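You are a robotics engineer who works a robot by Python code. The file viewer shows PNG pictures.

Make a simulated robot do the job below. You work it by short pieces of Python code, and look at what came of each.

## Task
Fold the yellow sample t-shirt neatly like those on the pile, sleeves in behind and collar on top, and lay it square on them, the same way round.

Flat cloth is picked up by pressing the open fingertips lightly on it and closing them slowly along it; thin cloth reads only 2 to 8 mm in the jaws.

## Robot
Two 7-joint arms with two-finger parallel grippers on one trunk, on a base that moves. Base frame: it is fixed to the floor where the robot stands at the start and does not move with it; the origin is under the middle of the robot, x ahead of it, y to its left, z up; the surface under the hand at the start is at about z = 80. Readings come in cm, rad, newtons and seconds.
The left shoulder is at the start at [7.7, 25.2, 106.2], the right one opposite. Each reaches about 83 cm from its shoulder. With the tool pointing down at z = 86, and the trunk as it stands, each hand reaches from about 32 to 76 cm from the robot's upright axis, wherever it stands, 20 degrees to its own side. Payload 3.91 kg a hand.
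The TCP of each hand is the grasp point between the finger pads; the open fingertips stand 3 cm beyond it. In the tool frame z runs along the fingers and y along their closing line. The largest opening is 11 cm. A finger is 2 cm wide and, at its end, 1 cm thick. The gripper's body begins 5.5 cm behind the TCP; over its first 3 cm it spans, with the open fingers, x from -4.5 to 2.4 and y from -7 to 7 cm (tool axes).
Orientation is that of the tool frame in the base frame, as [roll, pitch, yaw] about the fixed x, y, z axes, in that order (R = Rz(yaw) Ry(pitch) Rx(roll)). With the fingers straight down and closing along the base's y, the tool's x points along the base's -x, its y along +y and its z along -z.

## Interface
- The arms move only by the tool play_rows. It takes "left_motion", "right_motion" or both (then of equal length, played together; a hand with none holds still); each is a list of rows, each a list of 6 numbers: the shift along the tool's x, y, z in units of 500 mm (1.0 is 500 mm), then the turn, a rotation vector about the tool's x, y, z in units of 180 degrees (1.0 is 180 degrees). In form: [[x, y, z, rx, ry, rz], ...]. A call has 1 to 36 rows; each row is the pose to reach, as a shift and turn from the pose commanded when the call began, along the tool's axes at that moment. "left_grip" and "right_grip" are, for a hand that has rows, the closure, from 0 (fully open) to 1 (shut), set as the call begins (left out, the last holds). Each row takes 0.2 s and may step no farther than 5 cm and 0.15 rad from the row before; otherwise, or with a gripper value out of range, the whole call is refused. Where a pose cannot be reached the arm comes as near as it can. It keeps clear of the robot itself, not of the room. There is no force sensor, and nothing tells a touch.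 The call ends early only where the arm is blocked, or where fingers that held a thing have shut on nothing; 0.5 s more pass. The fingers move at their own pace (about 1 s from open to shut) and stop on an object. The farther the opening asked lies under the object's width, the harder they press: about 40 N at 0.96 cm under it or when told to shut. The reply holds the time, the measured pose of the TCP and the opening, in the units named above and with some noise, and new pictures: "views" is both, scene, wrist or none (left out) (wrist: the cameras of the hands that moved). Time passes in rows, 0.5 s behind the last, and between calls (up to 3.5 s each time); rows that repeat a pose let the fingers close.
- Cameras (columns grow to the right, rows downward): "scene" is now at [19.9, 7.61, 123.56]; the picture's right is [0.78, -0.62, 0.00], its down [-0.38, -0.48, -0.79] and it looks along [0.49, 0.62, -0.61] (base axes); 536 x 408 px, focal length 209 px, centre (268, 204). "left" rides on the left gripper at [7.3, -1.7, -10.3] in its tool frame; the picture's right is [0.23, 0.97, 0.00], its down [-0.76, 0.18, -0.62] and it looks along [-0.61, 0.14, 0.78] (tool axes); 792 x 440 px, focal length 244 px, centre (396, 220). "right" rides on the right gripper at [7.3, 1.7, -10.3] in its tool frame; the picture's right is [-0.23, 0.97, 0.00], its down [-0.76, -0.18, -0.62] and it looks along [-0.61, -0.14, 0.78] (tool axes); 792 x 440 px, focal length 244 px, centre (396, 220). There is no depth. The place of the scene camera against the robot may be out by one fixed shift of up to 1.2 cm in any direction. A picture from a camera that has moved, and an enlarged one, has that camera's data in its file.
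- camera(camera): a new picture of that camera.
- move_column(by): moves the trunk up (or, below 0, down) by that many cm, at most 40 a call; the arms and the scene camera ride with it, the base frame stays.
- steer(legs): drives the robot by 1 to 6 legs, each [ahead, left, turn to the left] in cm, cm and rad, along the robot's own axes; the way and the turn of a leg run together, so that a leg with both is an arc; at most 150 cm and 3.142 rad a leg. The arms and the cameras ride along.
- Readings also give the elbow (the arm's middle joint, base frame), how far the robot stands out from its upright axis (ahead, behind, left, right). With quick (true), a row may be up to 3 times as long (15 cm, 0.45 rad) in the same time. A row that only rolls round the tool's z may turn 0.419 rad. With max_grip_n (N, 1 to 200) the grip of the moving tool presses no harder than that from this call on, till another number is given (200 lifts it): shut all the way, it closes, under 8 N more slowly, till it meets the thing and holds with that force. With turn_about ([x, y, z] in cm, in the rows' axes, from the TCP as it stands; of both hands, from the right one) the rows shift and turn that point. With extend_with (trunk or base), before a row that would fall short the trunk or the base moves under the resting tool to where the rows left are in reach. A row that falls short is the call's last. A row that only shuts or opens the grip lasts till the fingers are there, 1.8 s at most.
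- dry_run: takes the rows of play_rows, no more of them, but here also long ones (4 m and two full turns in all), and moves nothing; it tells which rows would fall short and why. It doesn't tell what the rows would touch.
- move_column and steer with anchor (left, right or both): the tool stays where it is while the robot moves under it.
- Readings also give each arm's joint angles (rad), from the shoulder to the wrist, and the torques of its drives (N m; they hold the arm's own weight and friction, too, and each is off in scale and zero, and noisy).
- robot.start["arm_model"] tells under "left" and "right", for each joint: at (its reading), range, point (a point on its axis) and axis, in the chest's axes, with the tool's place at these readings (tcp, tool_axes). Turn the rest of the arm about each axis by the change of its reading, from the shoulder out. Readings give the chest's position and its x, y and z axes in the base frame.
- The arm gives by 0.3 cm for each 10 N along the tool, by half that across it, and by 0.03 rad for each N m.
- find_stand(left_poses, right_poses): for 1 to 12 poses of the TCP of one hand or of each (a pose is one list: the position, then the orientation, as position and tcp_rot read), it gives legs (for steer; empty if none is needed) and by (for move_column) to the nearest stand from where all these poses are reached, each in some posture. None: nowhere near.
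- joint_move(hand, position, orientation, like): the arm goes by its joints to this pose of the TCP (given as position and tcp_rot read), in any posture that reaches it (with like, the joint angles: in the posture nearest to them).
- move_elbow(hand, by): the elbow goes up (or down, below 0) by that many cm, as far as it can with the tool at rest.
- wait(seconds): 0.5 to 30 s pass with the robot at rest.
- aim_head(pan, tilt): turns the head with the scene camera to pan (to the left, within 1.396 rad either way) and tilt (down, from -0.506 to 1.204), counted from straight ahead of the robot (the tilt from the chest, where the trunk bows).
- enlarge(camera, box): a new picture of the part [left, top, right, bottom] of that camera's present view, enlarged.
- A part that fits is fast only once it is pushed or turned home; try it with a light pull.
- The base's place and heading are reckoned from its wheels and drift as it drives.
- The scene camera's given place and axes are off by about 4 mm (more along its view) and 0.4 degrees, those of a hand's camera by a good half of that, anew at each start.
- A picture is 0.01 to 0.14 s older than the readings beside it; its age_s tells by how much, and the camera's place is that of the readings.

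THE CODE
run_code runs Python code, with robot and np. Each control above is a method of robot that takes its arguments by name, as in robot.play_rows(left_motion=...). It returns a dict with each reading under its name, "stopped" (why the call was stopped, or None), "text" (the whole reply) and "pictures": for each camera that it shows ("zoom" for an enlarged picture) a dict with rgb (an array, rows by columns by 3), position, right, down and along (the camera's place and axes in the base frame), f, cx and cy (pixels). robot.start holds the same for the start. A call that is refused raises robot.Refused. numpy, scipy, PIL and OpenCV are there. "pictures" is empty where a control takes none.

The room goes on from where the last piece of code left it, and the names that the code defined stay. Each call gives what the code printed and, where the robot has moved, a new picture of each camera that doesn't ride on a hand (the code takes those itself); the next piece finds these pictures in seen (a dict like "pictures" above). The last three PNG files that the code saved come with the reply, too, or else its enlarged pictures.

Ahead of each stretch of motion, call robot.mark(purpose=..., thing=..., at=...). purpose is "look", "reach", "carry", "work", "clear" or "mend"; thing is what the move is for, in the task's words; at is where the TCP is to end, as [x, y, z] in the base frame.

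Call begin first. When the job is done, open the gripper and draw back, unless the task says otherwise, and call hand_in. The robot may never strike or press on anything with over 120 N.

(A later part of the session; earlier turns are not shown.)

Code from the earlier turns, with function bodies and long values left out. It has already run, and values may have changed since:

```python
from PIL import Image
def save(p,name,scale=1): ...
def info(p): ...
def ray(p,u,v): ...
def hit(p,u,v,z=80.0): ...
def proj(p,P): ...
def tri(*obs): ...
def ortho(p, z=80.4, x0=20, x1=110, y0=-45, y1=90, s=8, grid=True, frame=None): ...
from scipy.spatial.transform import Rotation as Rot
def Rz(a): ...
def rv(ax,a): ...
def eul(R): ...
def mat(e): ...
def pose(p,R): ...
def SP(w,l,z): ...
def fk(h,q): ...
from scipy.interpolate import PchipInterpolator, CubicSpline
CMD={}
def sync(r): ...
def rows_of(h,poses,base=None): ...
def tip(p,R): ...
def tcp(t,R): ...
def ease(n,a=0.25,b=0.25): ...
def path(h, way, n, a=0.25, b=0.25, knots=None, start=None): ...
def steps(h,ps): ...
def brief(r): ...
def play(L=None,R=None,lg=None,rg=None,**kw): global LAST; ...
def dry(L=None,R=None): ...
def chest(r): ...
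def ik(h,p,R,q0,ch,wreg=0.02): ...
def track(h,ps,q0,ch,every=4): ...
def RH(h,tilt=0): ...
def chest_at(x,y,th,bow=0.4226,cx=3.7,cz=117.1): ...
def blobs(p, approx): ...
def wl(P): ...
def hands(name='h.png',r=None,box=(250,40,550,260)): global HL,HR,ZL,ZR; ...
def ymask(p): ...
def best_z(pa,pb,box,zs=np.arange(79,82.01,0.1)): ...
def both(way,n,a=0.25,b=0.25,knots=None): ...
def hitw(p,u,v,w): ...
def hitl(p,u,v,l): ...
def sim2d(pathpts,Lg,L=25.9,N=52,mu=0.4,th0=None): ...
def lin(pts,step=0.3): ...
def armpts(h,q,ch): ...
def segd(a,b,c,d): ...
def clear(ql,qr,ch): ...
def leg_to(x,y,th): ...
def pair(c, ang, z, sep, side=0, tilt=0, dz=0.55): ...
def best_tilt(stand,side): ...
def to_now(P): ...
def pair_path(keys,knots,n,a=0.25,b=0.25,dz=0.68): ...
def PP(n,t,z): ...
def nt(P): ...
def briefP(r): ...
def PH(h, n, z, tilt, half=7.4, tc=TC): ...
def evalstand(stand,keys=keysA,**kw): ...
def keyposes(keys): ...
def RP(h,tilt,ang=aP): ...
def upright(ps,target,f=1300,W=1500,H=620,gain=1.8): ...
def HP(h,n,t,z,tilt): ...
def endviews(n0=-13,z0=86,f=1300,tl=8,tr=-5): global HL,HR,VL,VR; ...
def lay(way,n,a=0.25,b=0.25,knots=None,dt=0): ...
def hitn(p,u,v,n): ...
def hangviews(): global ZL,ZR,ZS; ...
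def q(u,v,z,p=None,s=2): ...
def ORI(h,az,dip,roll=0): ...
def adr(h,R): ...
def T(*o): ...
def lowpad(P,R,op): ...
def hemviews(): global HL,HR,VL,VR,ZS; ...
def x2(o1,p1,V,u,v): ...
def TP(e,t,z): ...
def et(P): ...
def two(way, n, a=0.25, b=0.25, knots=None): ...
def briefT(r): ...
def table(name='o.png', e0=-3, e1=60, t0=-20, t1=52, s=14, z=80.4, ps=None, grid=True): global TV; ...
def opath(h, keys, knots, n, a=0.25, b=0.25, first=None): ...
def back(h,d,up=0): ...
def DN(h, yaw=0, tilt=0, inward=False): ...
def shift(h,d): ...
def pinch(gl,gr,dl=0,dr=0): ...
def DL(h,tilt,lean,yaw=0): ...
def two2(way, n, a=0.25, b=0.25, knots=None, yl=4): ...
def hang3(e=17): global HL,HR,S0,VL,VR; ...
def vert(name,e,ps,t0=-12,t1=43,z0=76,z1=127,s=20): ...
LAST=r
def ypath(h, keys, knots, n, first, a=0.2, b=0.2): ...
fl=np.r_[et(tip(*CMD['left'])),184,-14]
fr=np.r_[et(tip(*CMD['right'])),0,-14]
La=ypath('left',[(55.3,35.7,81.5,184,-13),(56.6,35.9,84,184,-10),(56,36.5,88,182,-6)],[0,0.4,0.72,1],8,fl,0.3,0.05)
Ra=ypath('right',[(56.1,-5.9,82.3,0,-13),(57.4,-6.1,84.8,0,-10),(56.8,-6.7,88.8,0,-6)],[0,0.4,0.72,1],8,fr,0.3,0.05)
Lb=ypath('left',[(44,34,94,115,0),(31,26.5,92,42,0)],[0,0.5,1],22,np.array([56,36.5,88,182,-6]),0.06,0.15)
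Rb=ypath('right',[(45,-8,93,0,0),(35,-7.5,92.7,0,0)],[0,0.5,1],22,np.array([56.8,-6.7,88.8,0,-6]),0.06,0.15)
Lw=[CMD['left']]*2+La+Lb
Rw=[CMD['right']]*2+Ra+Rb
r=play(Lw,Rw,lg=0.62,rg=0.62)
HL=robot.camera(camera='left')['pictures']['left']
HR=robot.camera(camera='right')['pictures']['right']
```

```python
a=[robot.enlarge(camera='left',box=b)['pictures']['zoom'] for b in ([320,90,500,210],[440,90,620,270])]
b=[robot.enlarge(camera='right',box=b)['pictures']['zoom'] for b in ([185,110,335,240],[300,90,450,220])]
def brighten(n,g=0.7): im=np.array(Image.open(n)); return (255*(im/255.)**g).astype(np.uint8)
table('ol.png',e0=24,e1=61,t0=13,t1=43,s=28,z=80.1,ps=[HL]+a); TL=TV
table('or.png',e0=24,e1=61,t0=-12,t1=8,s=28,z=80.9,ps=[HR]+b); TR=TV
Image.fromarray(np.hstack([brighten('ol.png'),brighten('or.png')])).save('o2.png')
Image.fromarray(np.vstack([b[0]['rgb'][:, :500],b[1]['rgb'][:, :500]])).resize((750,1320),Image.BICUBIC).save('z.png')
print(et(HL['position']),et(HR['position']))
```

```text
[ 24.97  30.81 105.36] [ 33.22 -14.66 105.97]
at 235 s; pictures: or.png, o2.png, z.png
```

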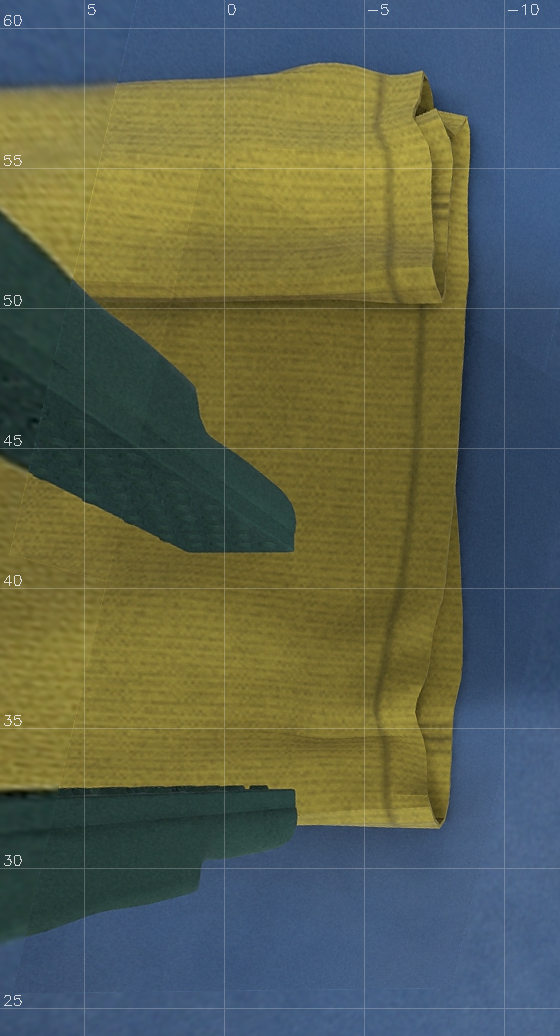

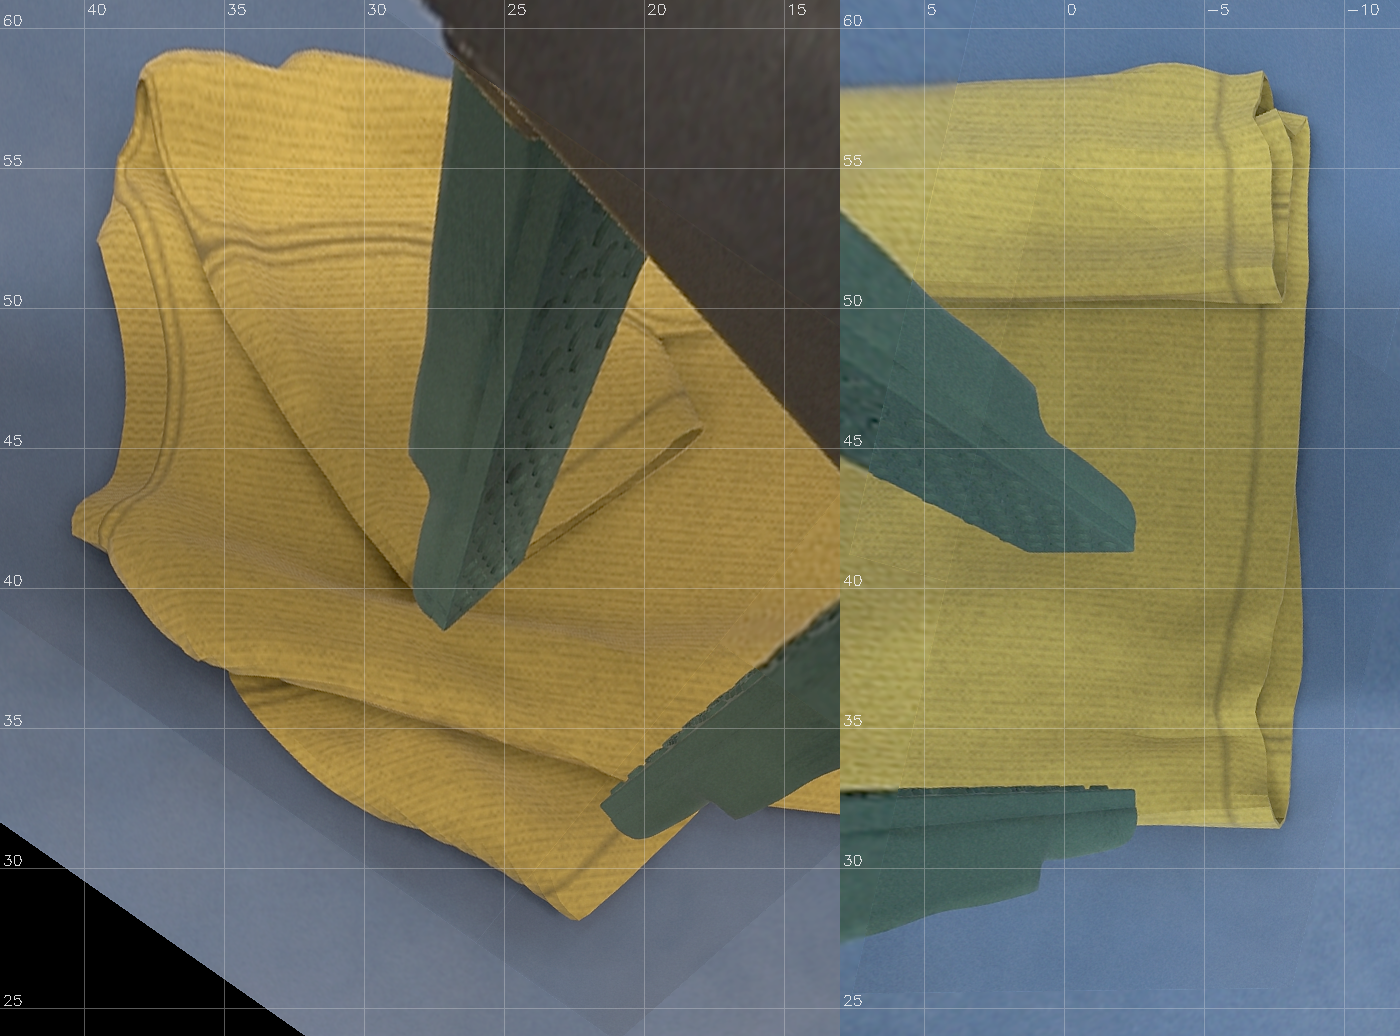

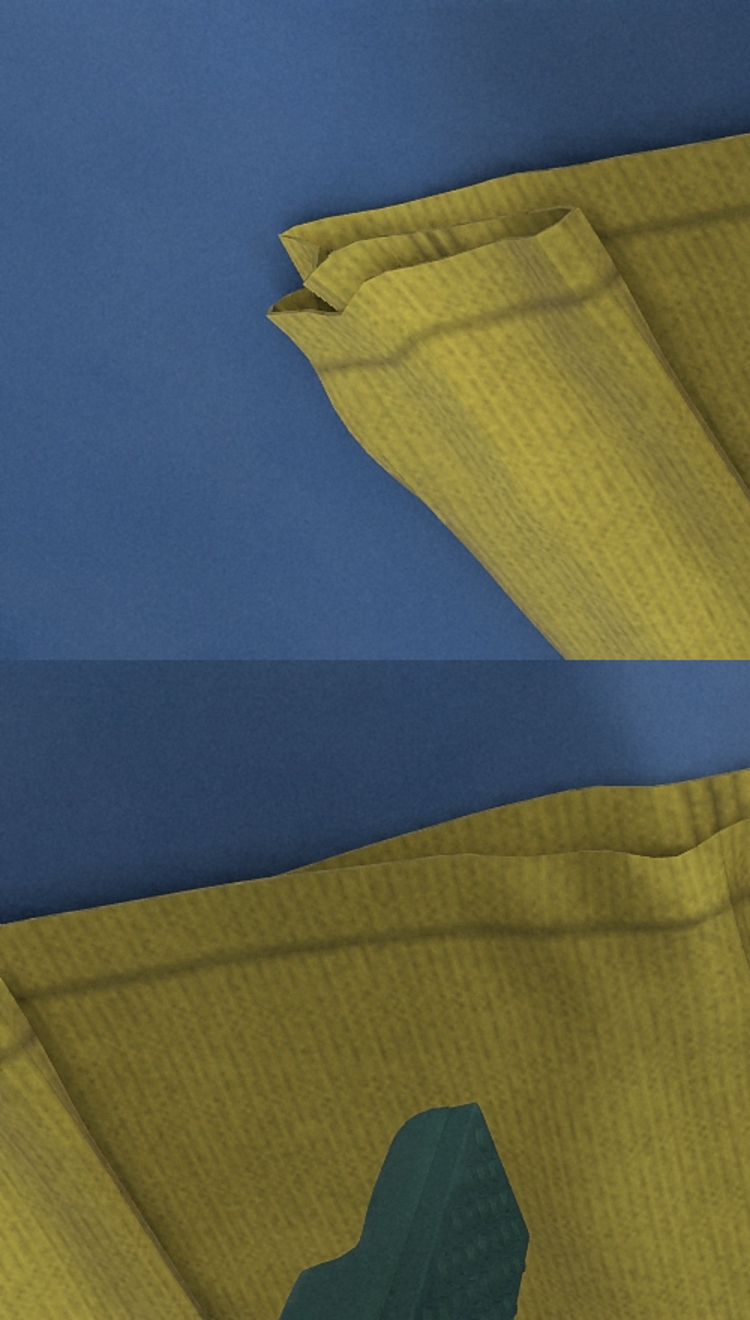

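```python
RL=DN('left',60); RR=DN('right',0)
Lw=path('left',[(TP(31.05,23.5,83.3),DN('left',58)),(TP(31.05,23.3,80.5),RL),(TP(31.05,23.3,79.55),RL)],10,0.25,0.3,knots=[0,0.55,0.82,1])
Rw=path('right',[(TP(33.2,-6.0,84.2),RR),(TP(33.1,-5.9,81.4),RR),(TP(33.1,-5.9,80.5),RR)],10,0.25,0.3,knots=[0,0.55,0.82,1])
robot.mark(purpose='reach',thing='yellow t-shirt: near sleeve and hem corner',at=[float(x) for x in Lw[-1][0]])
r=play(Lw,Rw,lg=0.635,rg=0.665); briefT(r)
hands(box=(290,90,530,240))
```

```text
t 237.0 None
left [31.1  23.23 80.02] [ 37.9  89.6 -35.6] err [ 0.05 -0.07  0.47] open 3.98 [1.89, 0.438, -1.93, 2.033, 1.295, -1.262, 1.134]
right [33.03 -5.88 80.55] [13.8 89.7 -0. ] err [-0.09  0.    0.05] open 3.67 [1.976, 0.84, -2.021, 2.124, 1.302, -1.187, -0.237]
at 237 s; pictures: scene, h.png
```

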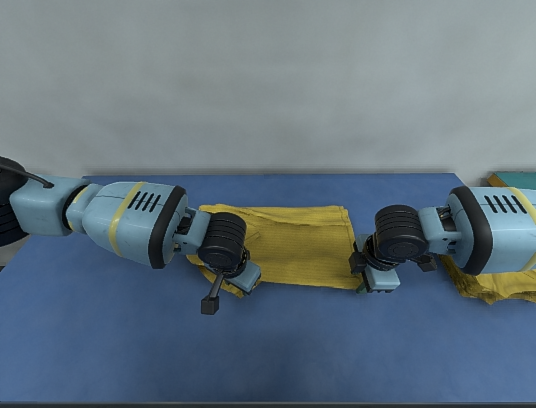

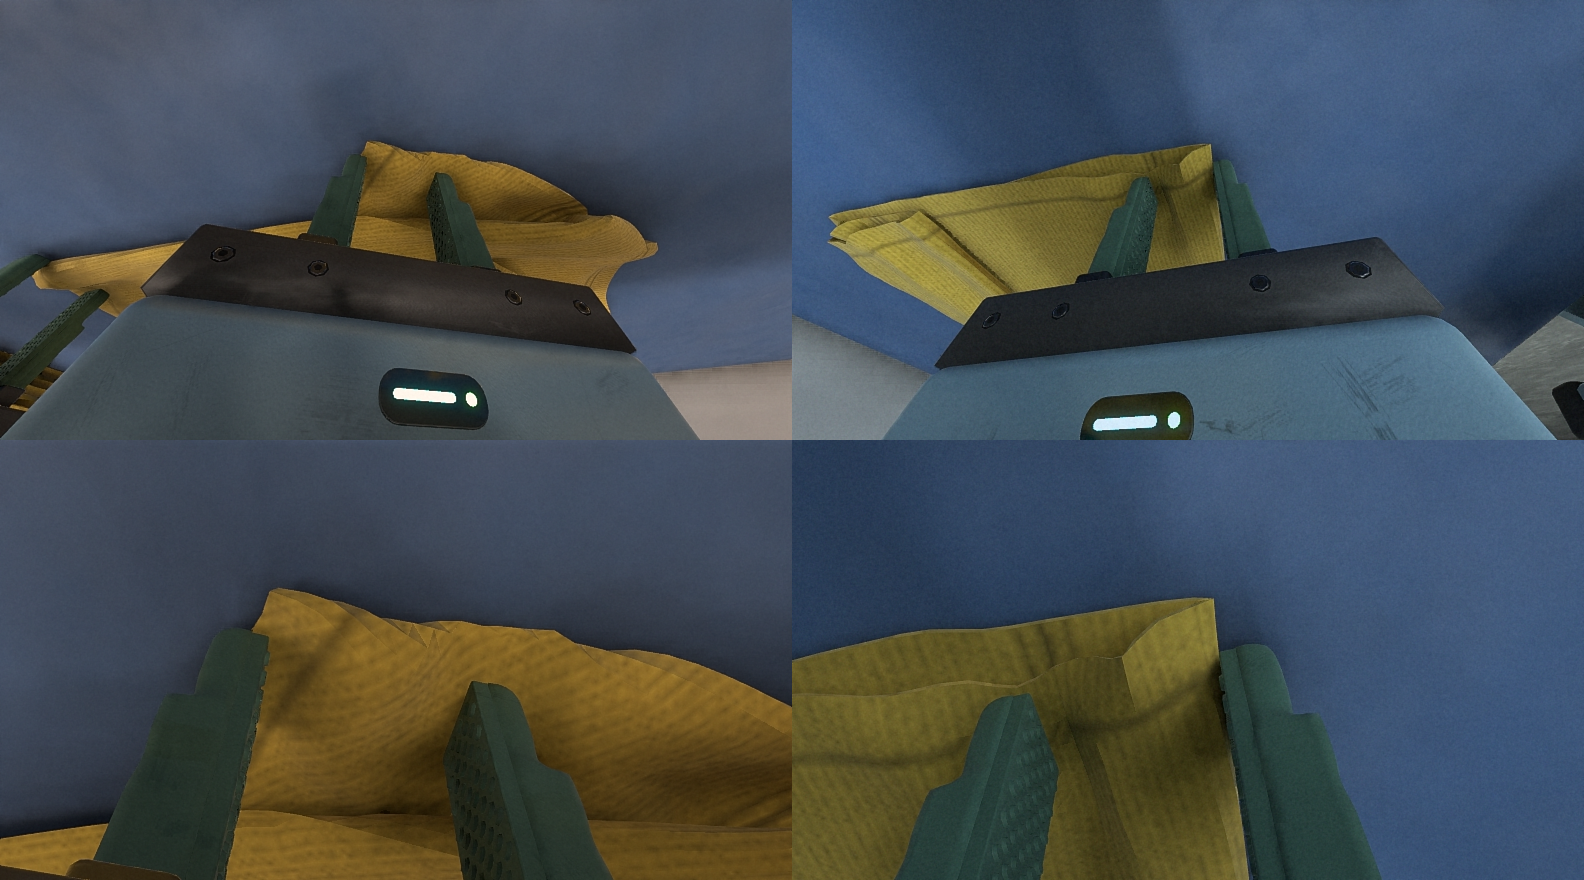

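```python
r=play([shift('left',[0,0,0.2])]*2,[shift('right',[0,0,-0.35])]*2)
ez=r['right_position'][2]-CMD['right'][0][2]; print('right press',round(ez,2))
r=pinch((0.73,0.85,1.0),(0.75,0.86,1.0),0,float(np.clip(ez-0.27,-0.3,0.2))); briefT(r)
hands(box=(290,90,530,240))
```

```text
right press 0.36
t 245.2 None
left [31.15 23.28 80.07] [ 32.1  89.6 -41.8] err [ 0.08 -0.01  0.32] open 0.84 [1.888, 0.442, -1.927, 2.037, 1.292, -1.264, 1.141]
right [33.13 -5.84 80.51] [-9.6 89.7 23.5] err [0.   0.07 0.27] open 0.31 [1.972, 0.836, -2.019, 2.122, 1.299, -1.189, -0.236]
at 245 s; pictures: scene, h.png
```

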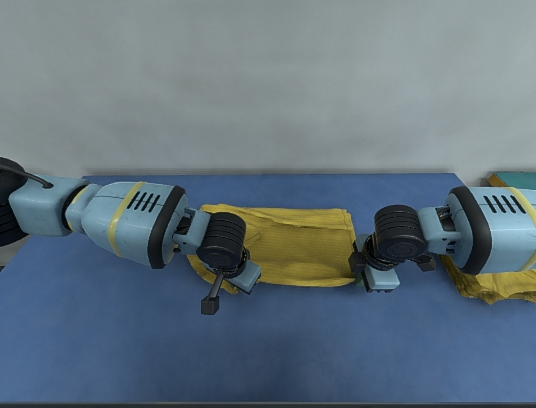

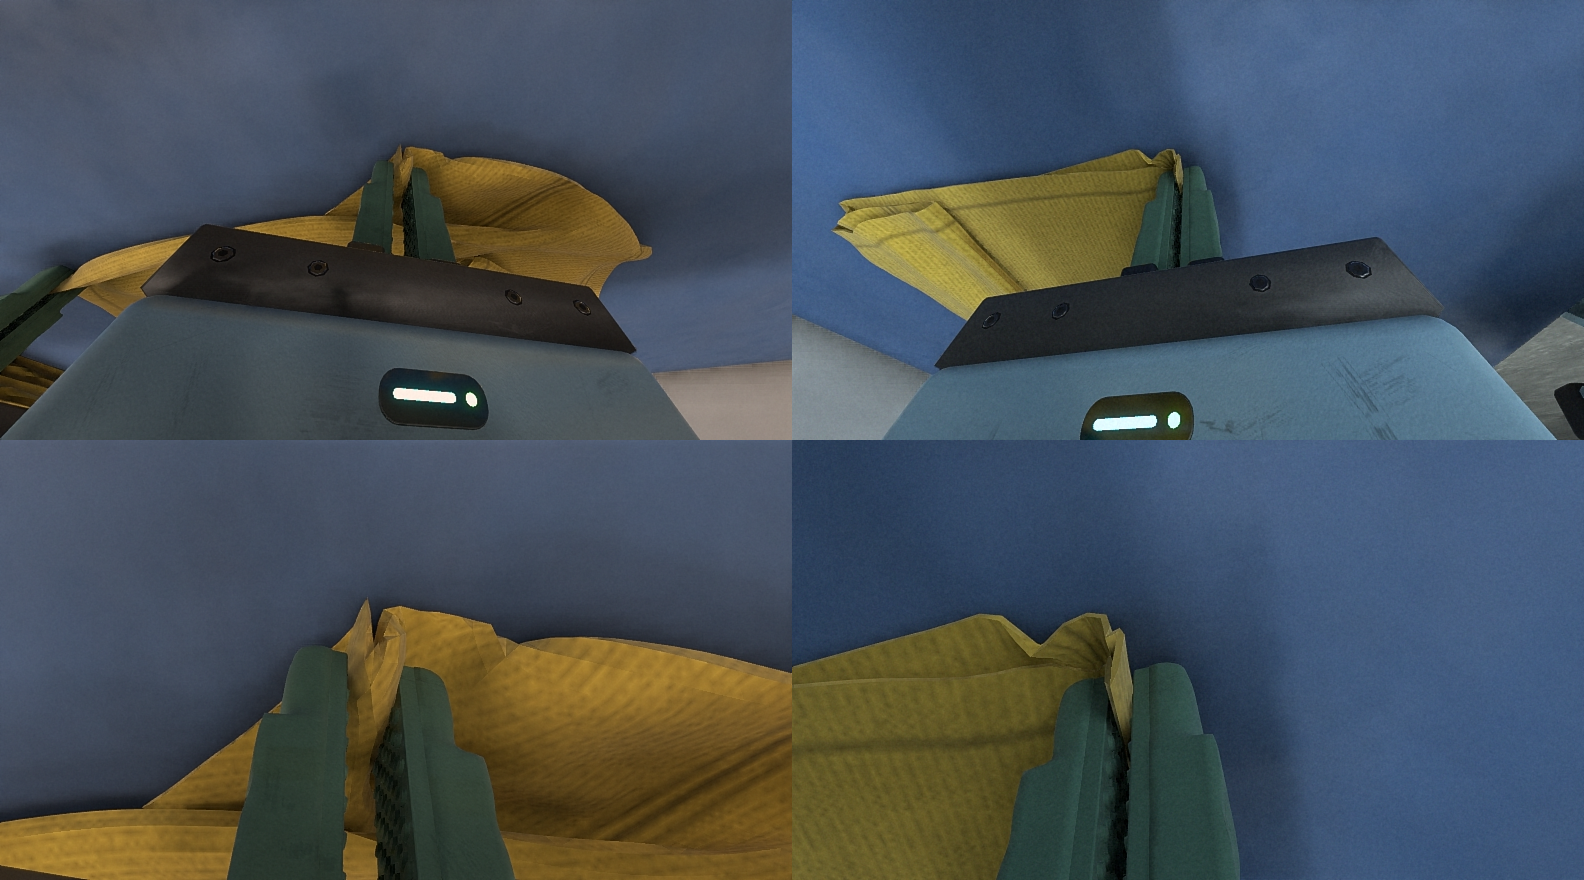

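```python
briefT(LAST)
fl=np.r_[et(tip(*CMD['left'])),60,0]; fr=np.r_[et(tip(*CMD['right'])),0,0]
Lw=ypath('left',[(30.3,23.7,81.2,58,0),(26.5,26,82,45,-5),(23.3,28,83,32,-10)],[0,0.2,0.6,1],12,fl,0.25,0.25)
Rw=ypath('right',[(33.0,-5.9,81.3,0,0),(32.8,-6.0,81.8,0,0),(32.6,-6.1,82,0,0)],[0,0.2,0.6,1],12,fr,0.25,0.25)
d=robot.dry_run(left_motion=rows_of('left',Lw),right_motion=rows_of('right',Rw)); print(d['text'])
if 'every row is in reach' in d['text']:
    robot.mark(purpose='work',thing='yellow t-shirt: draw the tucked sleeve out flat',at=[float(x) for x in Lw[-1][0]])
    r=play(Lw,Rw); briefT(r)
    table(z=82.0,e0=15,e1=65,t0=-16,t1=46,s=18)
    hands(box=(330,110,680,300))
```

```text
t 245.2 None
left [31.15 23.28 80.07] [ 32.1  89.6 -41.8] err [ 0.08 -0.01  0.32] open 0.84 [1.888, 0.442, -1.927, 2.037, 1.292, -1.264, 1.141]
right [33.13 -5.84 80.51] [-9.6 89.7 23.5] err [0.   0.07 0.27] open 0.31 [1.972, 0.836, -2.019, 2.122, 1.299, -1.189, -0.236]
every row is in reach
t 248.0 None
left [23.33 28.01 83.05] [-165.8   80.   148.4] err [0.02 0.02 0.05] open 0.56 [1.97, 0.602, -1.969, 2.274, 1.463, -1.251, 0.66]
right [32.58 -6.06 82.07] [-37.7  89.9  51.5] err [-0.04  0.03  0.07] open 0.31 [2.004, 0.864, -2.004, 2.164, 1.328, -1.22, -0.236]
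at 248 s; pictures: scene, o.png, h.png
```

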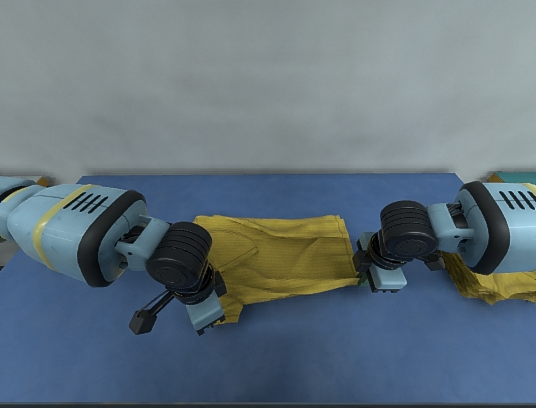

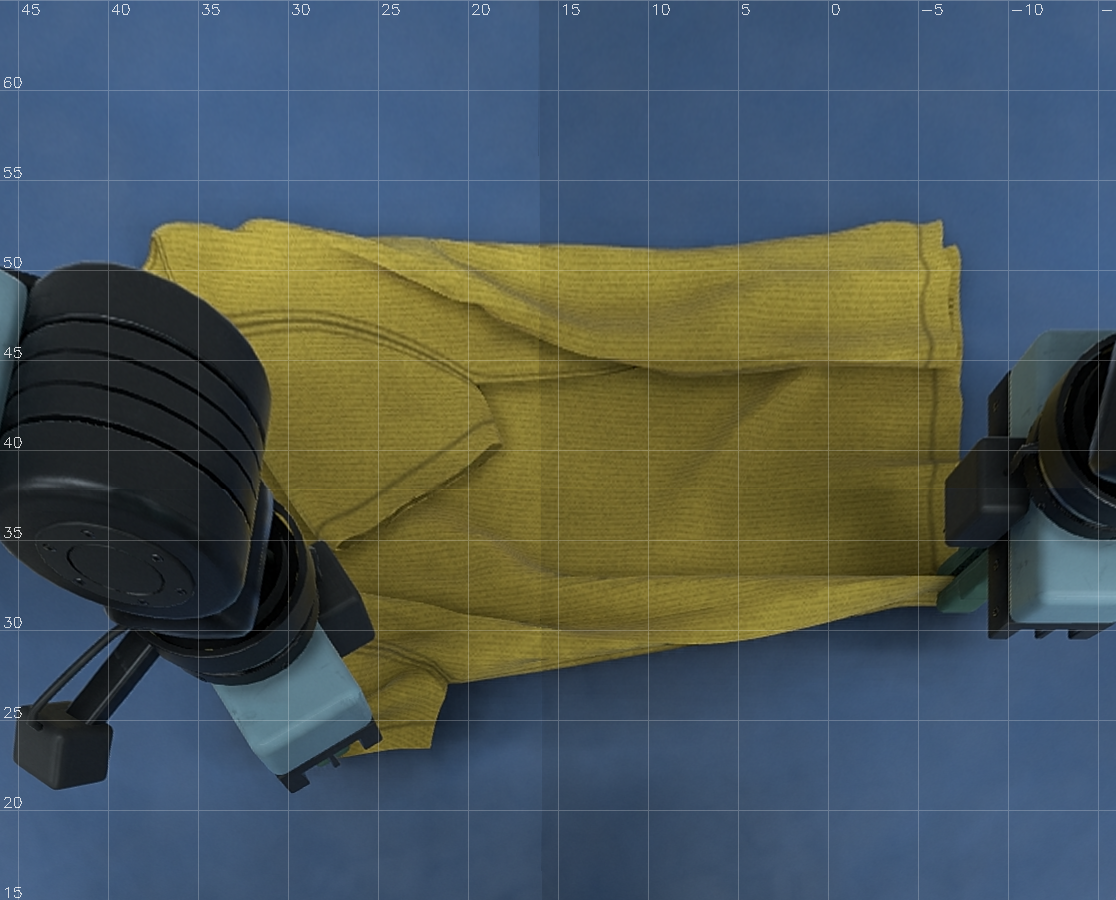

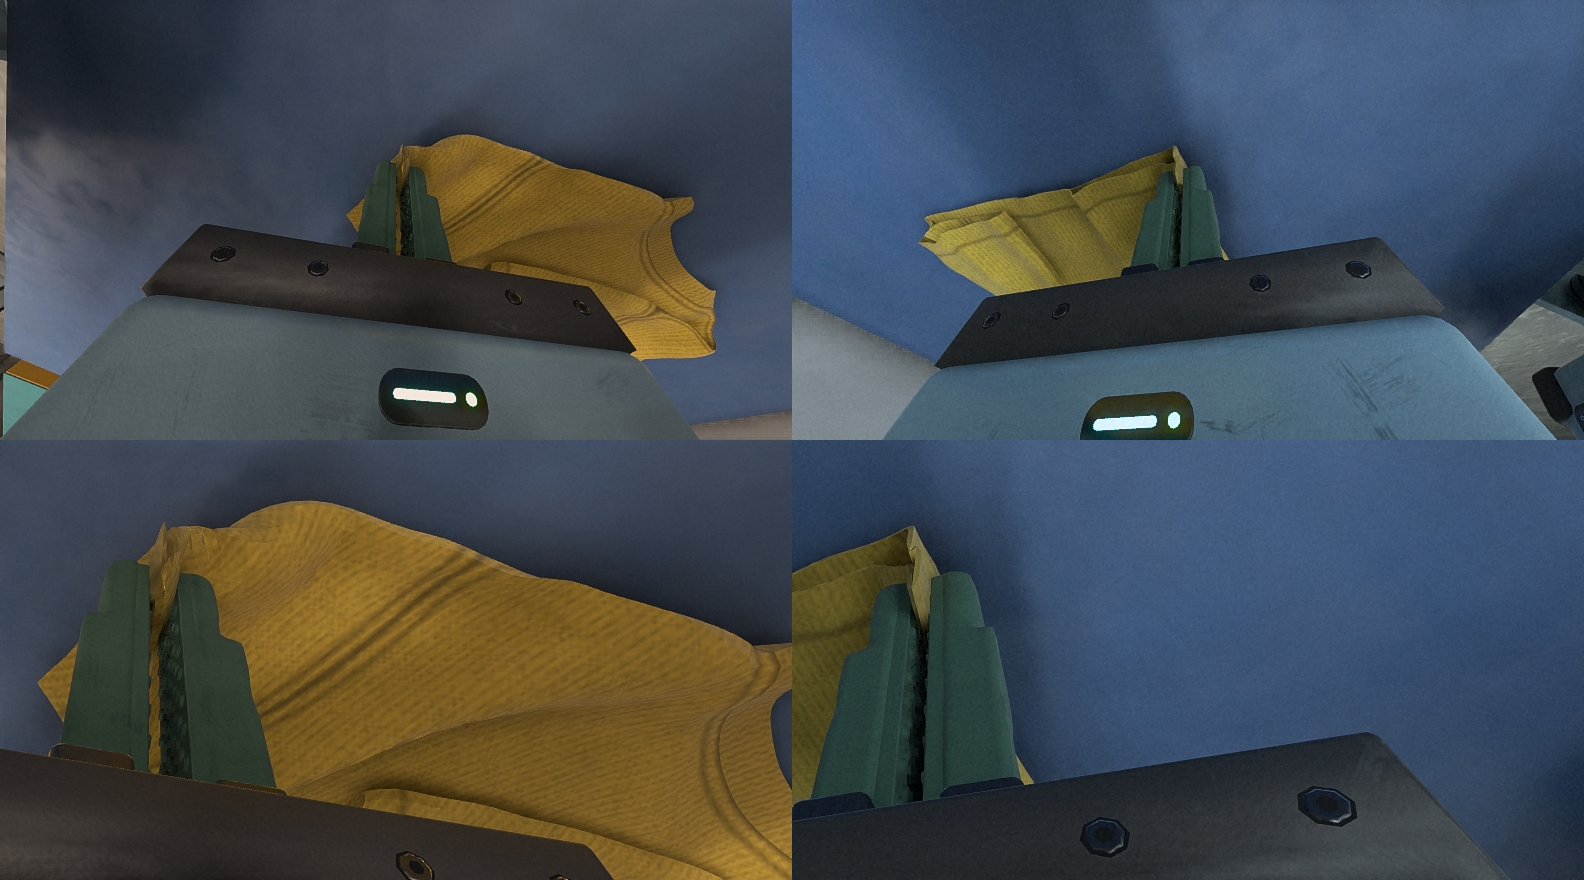

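```python
def ends(zl=80.3,zr=80.9,e0=18,e1=58,bl=([340,110,560,250],[520,160,740,380]),br=([110,130,290,310],[250,120,430,290]),s=26):
    global HL,HR,TL,TR,ZA,ZB
    HL=robot.camera(camera='left')['pictures']['left']; HR=robot.camera(camera='right')['pictures']['right']
    ZA=[robot.enlarge(camera='left',box=b)['pictures']['zoom'] for b in bl]; ZB=[robot.enlarge(camera='right',box=b)['pictures']['zoom'] for b in br]
    table('ol.png',e0=e0,e1=e1,t0=15,t1=44,s=s,z=zl,ps=[HL]+ZA); TL=TV
    table('or.png',e0=e0,e1=e1,t0=-12,t1=12,s=s,z=zr,ps=[HR]+ZB); TR=TV
    Image.fromarray(np.hstack([brighten('ol.png'),brighten('or.png')])).save('o2.png')
ends()
VR=upright([HR]+ZB,TP(40,-7,81),f=1100,W=1300,H=600); save(VR,'vr.png')
save(robot.enlarge(camera='scene',box=[190,200,380,335])['pictures']['zoom'],'s.png',3)
```

```text
at 248 s; pictures: o2.png, vr.png, s.png
```

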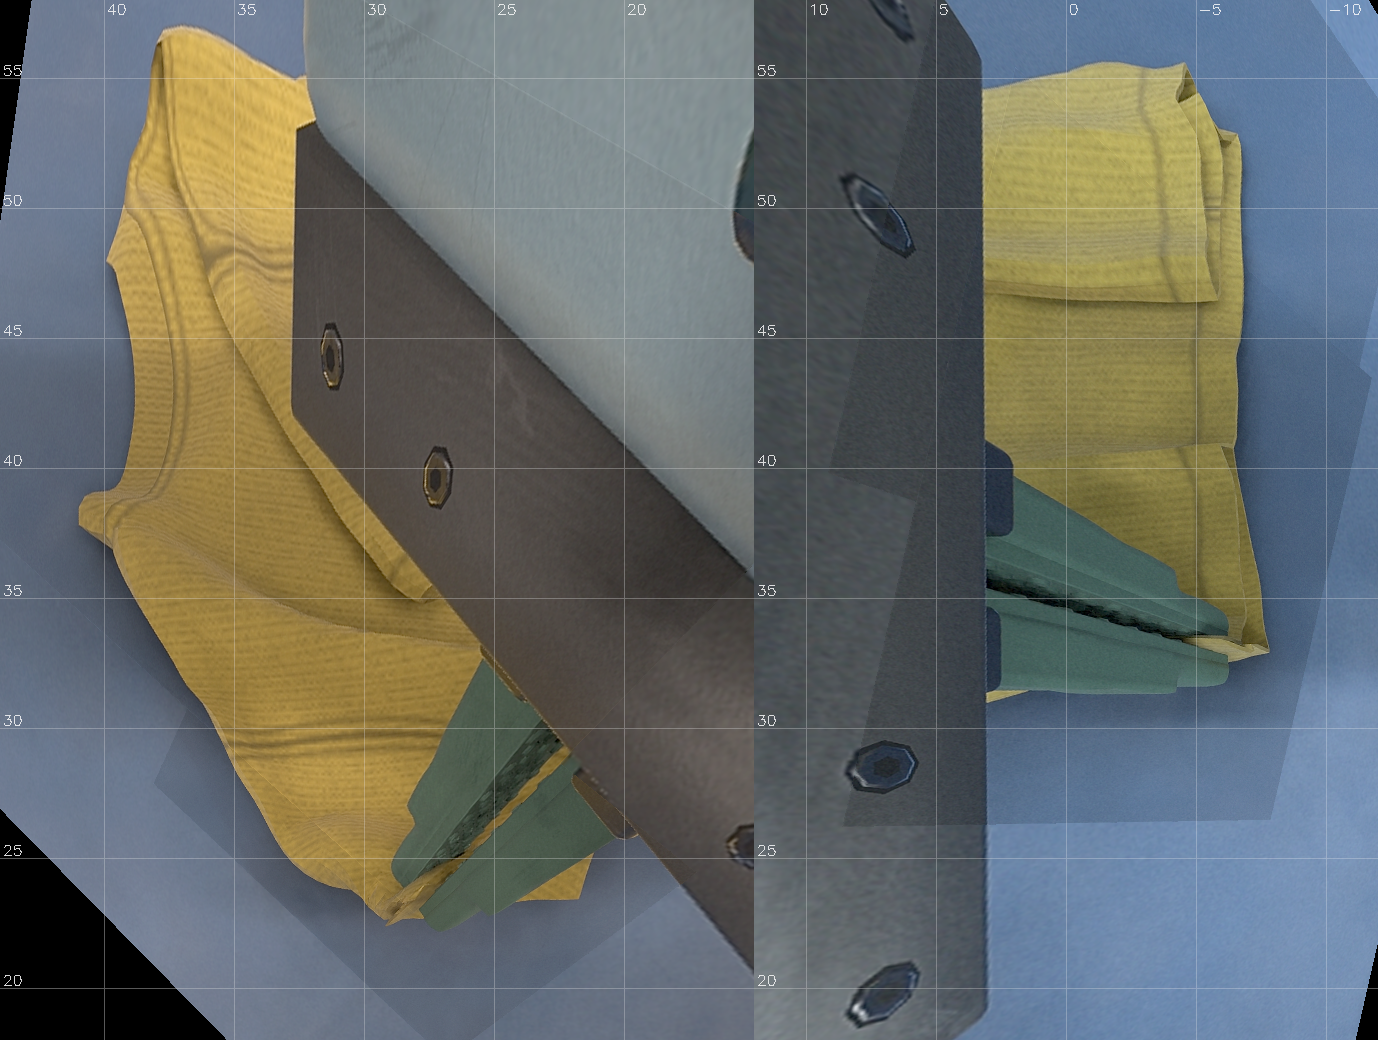

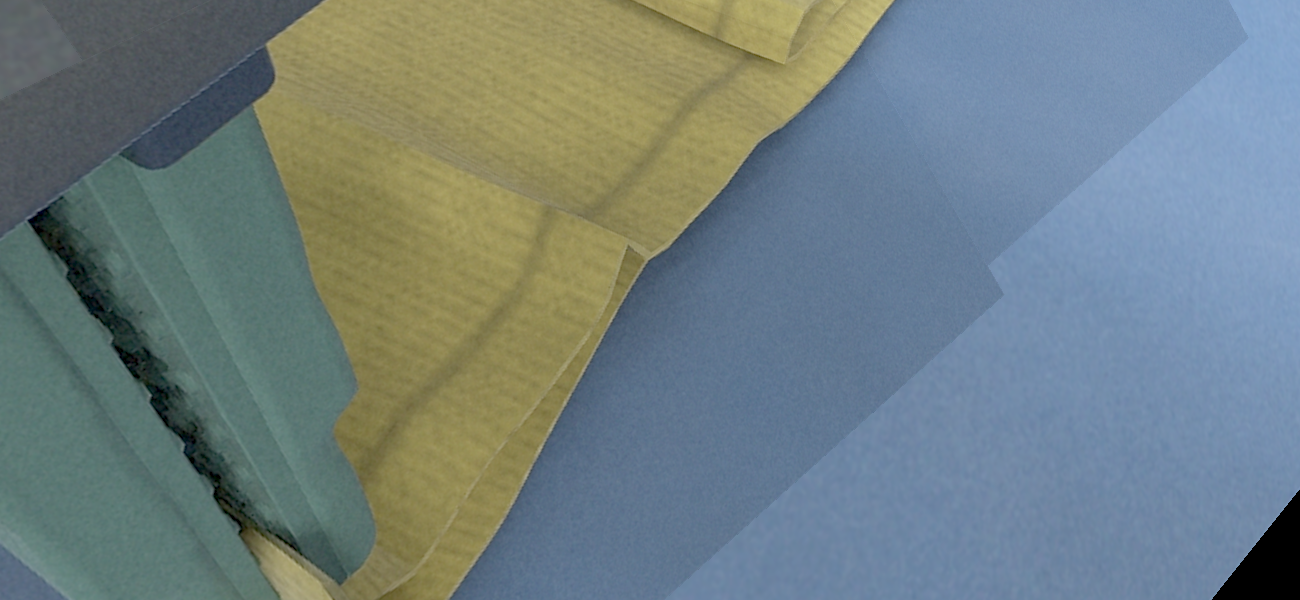

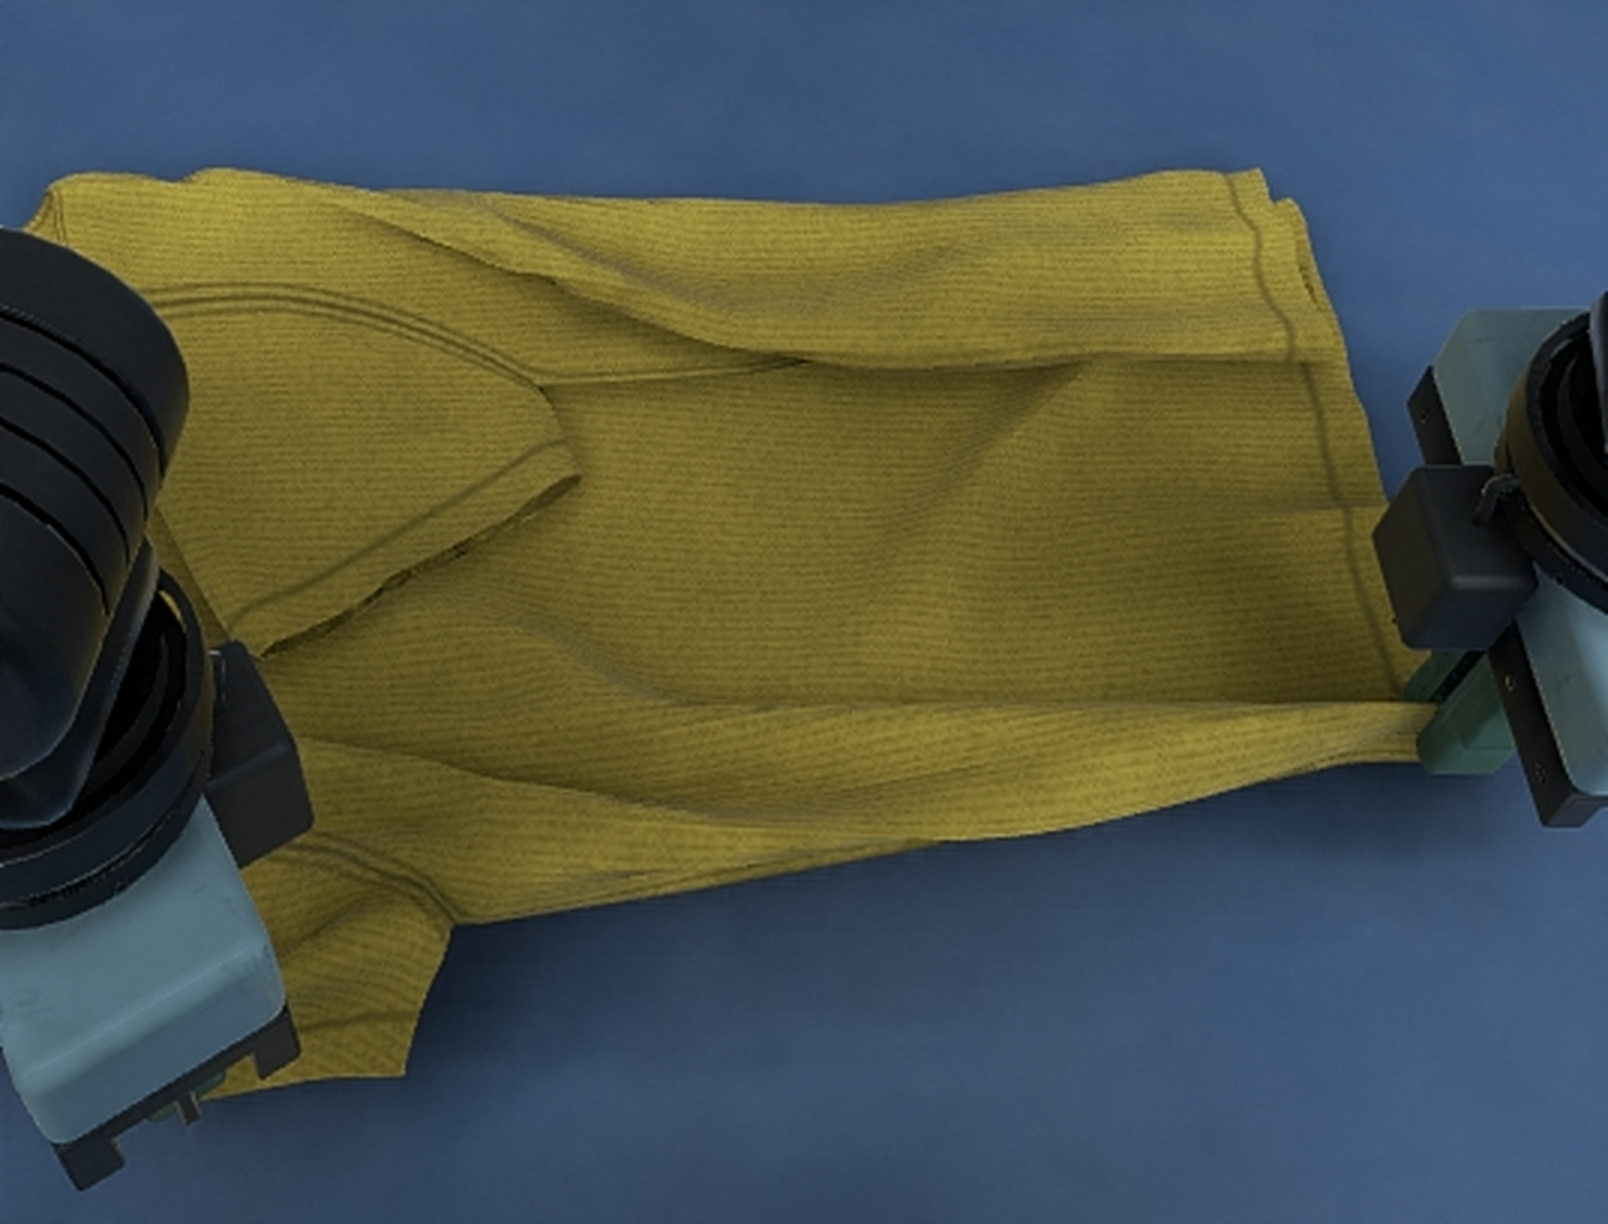

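```python
fl=np.r_[et(tip(*CMD['left'])),32,-10]; fr=np.r_[et(tip(*CMD['right'])),0,0]
Lw=ypath('left',[(24.0,27.8,88.5,28,-10),(27.5,27.7,92.7,22,-10),(32.3,27.6,94,16,-12)],[0,0.36,0.68,1],12,fl,0.25,0.25)
Rw=ypath('right',[(32.0,-6.3,83.0,0,-2),(32.8,-6.5,84.1,0,-5),(34.4,-6.6,84.7,0,-10)],[0,0.36,0.68,1],12,fr,0.25,0.25)
print([round(np.linalg.norm(tip(*a)-tip(*b)),1) for a,b in zip(Lw,Rw)])
robot.mark(purpose='work',thing='yellow t-shirt: fold the second side and sleeve onto the back',at=[float(x) for x in TP(45,27.6,86)])
r=play(Lw,Rw); briefT(r)
table(z=82.0,e0=20,e1=60,t0=-16,t1=46,s=18)
hands(box=(300,60,660,260))
save(robot.enlarge(camera='scene',box=[160,190,380,320])['pictures']['zoom'],'s.png',3)
```

```text
[np.float64(35.3), np.float64(35.3), np.float64(35.3), np.float64(35.4), np.float64(35.5), np.float64(35.6), np.float64(35.7), np.float64(35.7), np.float64(35.6), np.float64(35.6), np.float64(35.5), np.float64(35.5)]
t 251.0 None
left [32.39 27.61 93.98] [-167.    78.1  163.3] err [ 0.08  0.02 -0.01] open 0.53 [2.135, 0.595, -1.765, 2.004, 1.838, -1.461, 0.079]
right [34.42 -6.59 84.75] [-167.9   80.2 -178.3] err [0.01 0.   0.06] open 0.31 [2.056, 0.822, -1.965, 1.986, 1.634, -1.302, -0.454]
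at 251 s; pictures: scene, o.png, h.png, s.png
```

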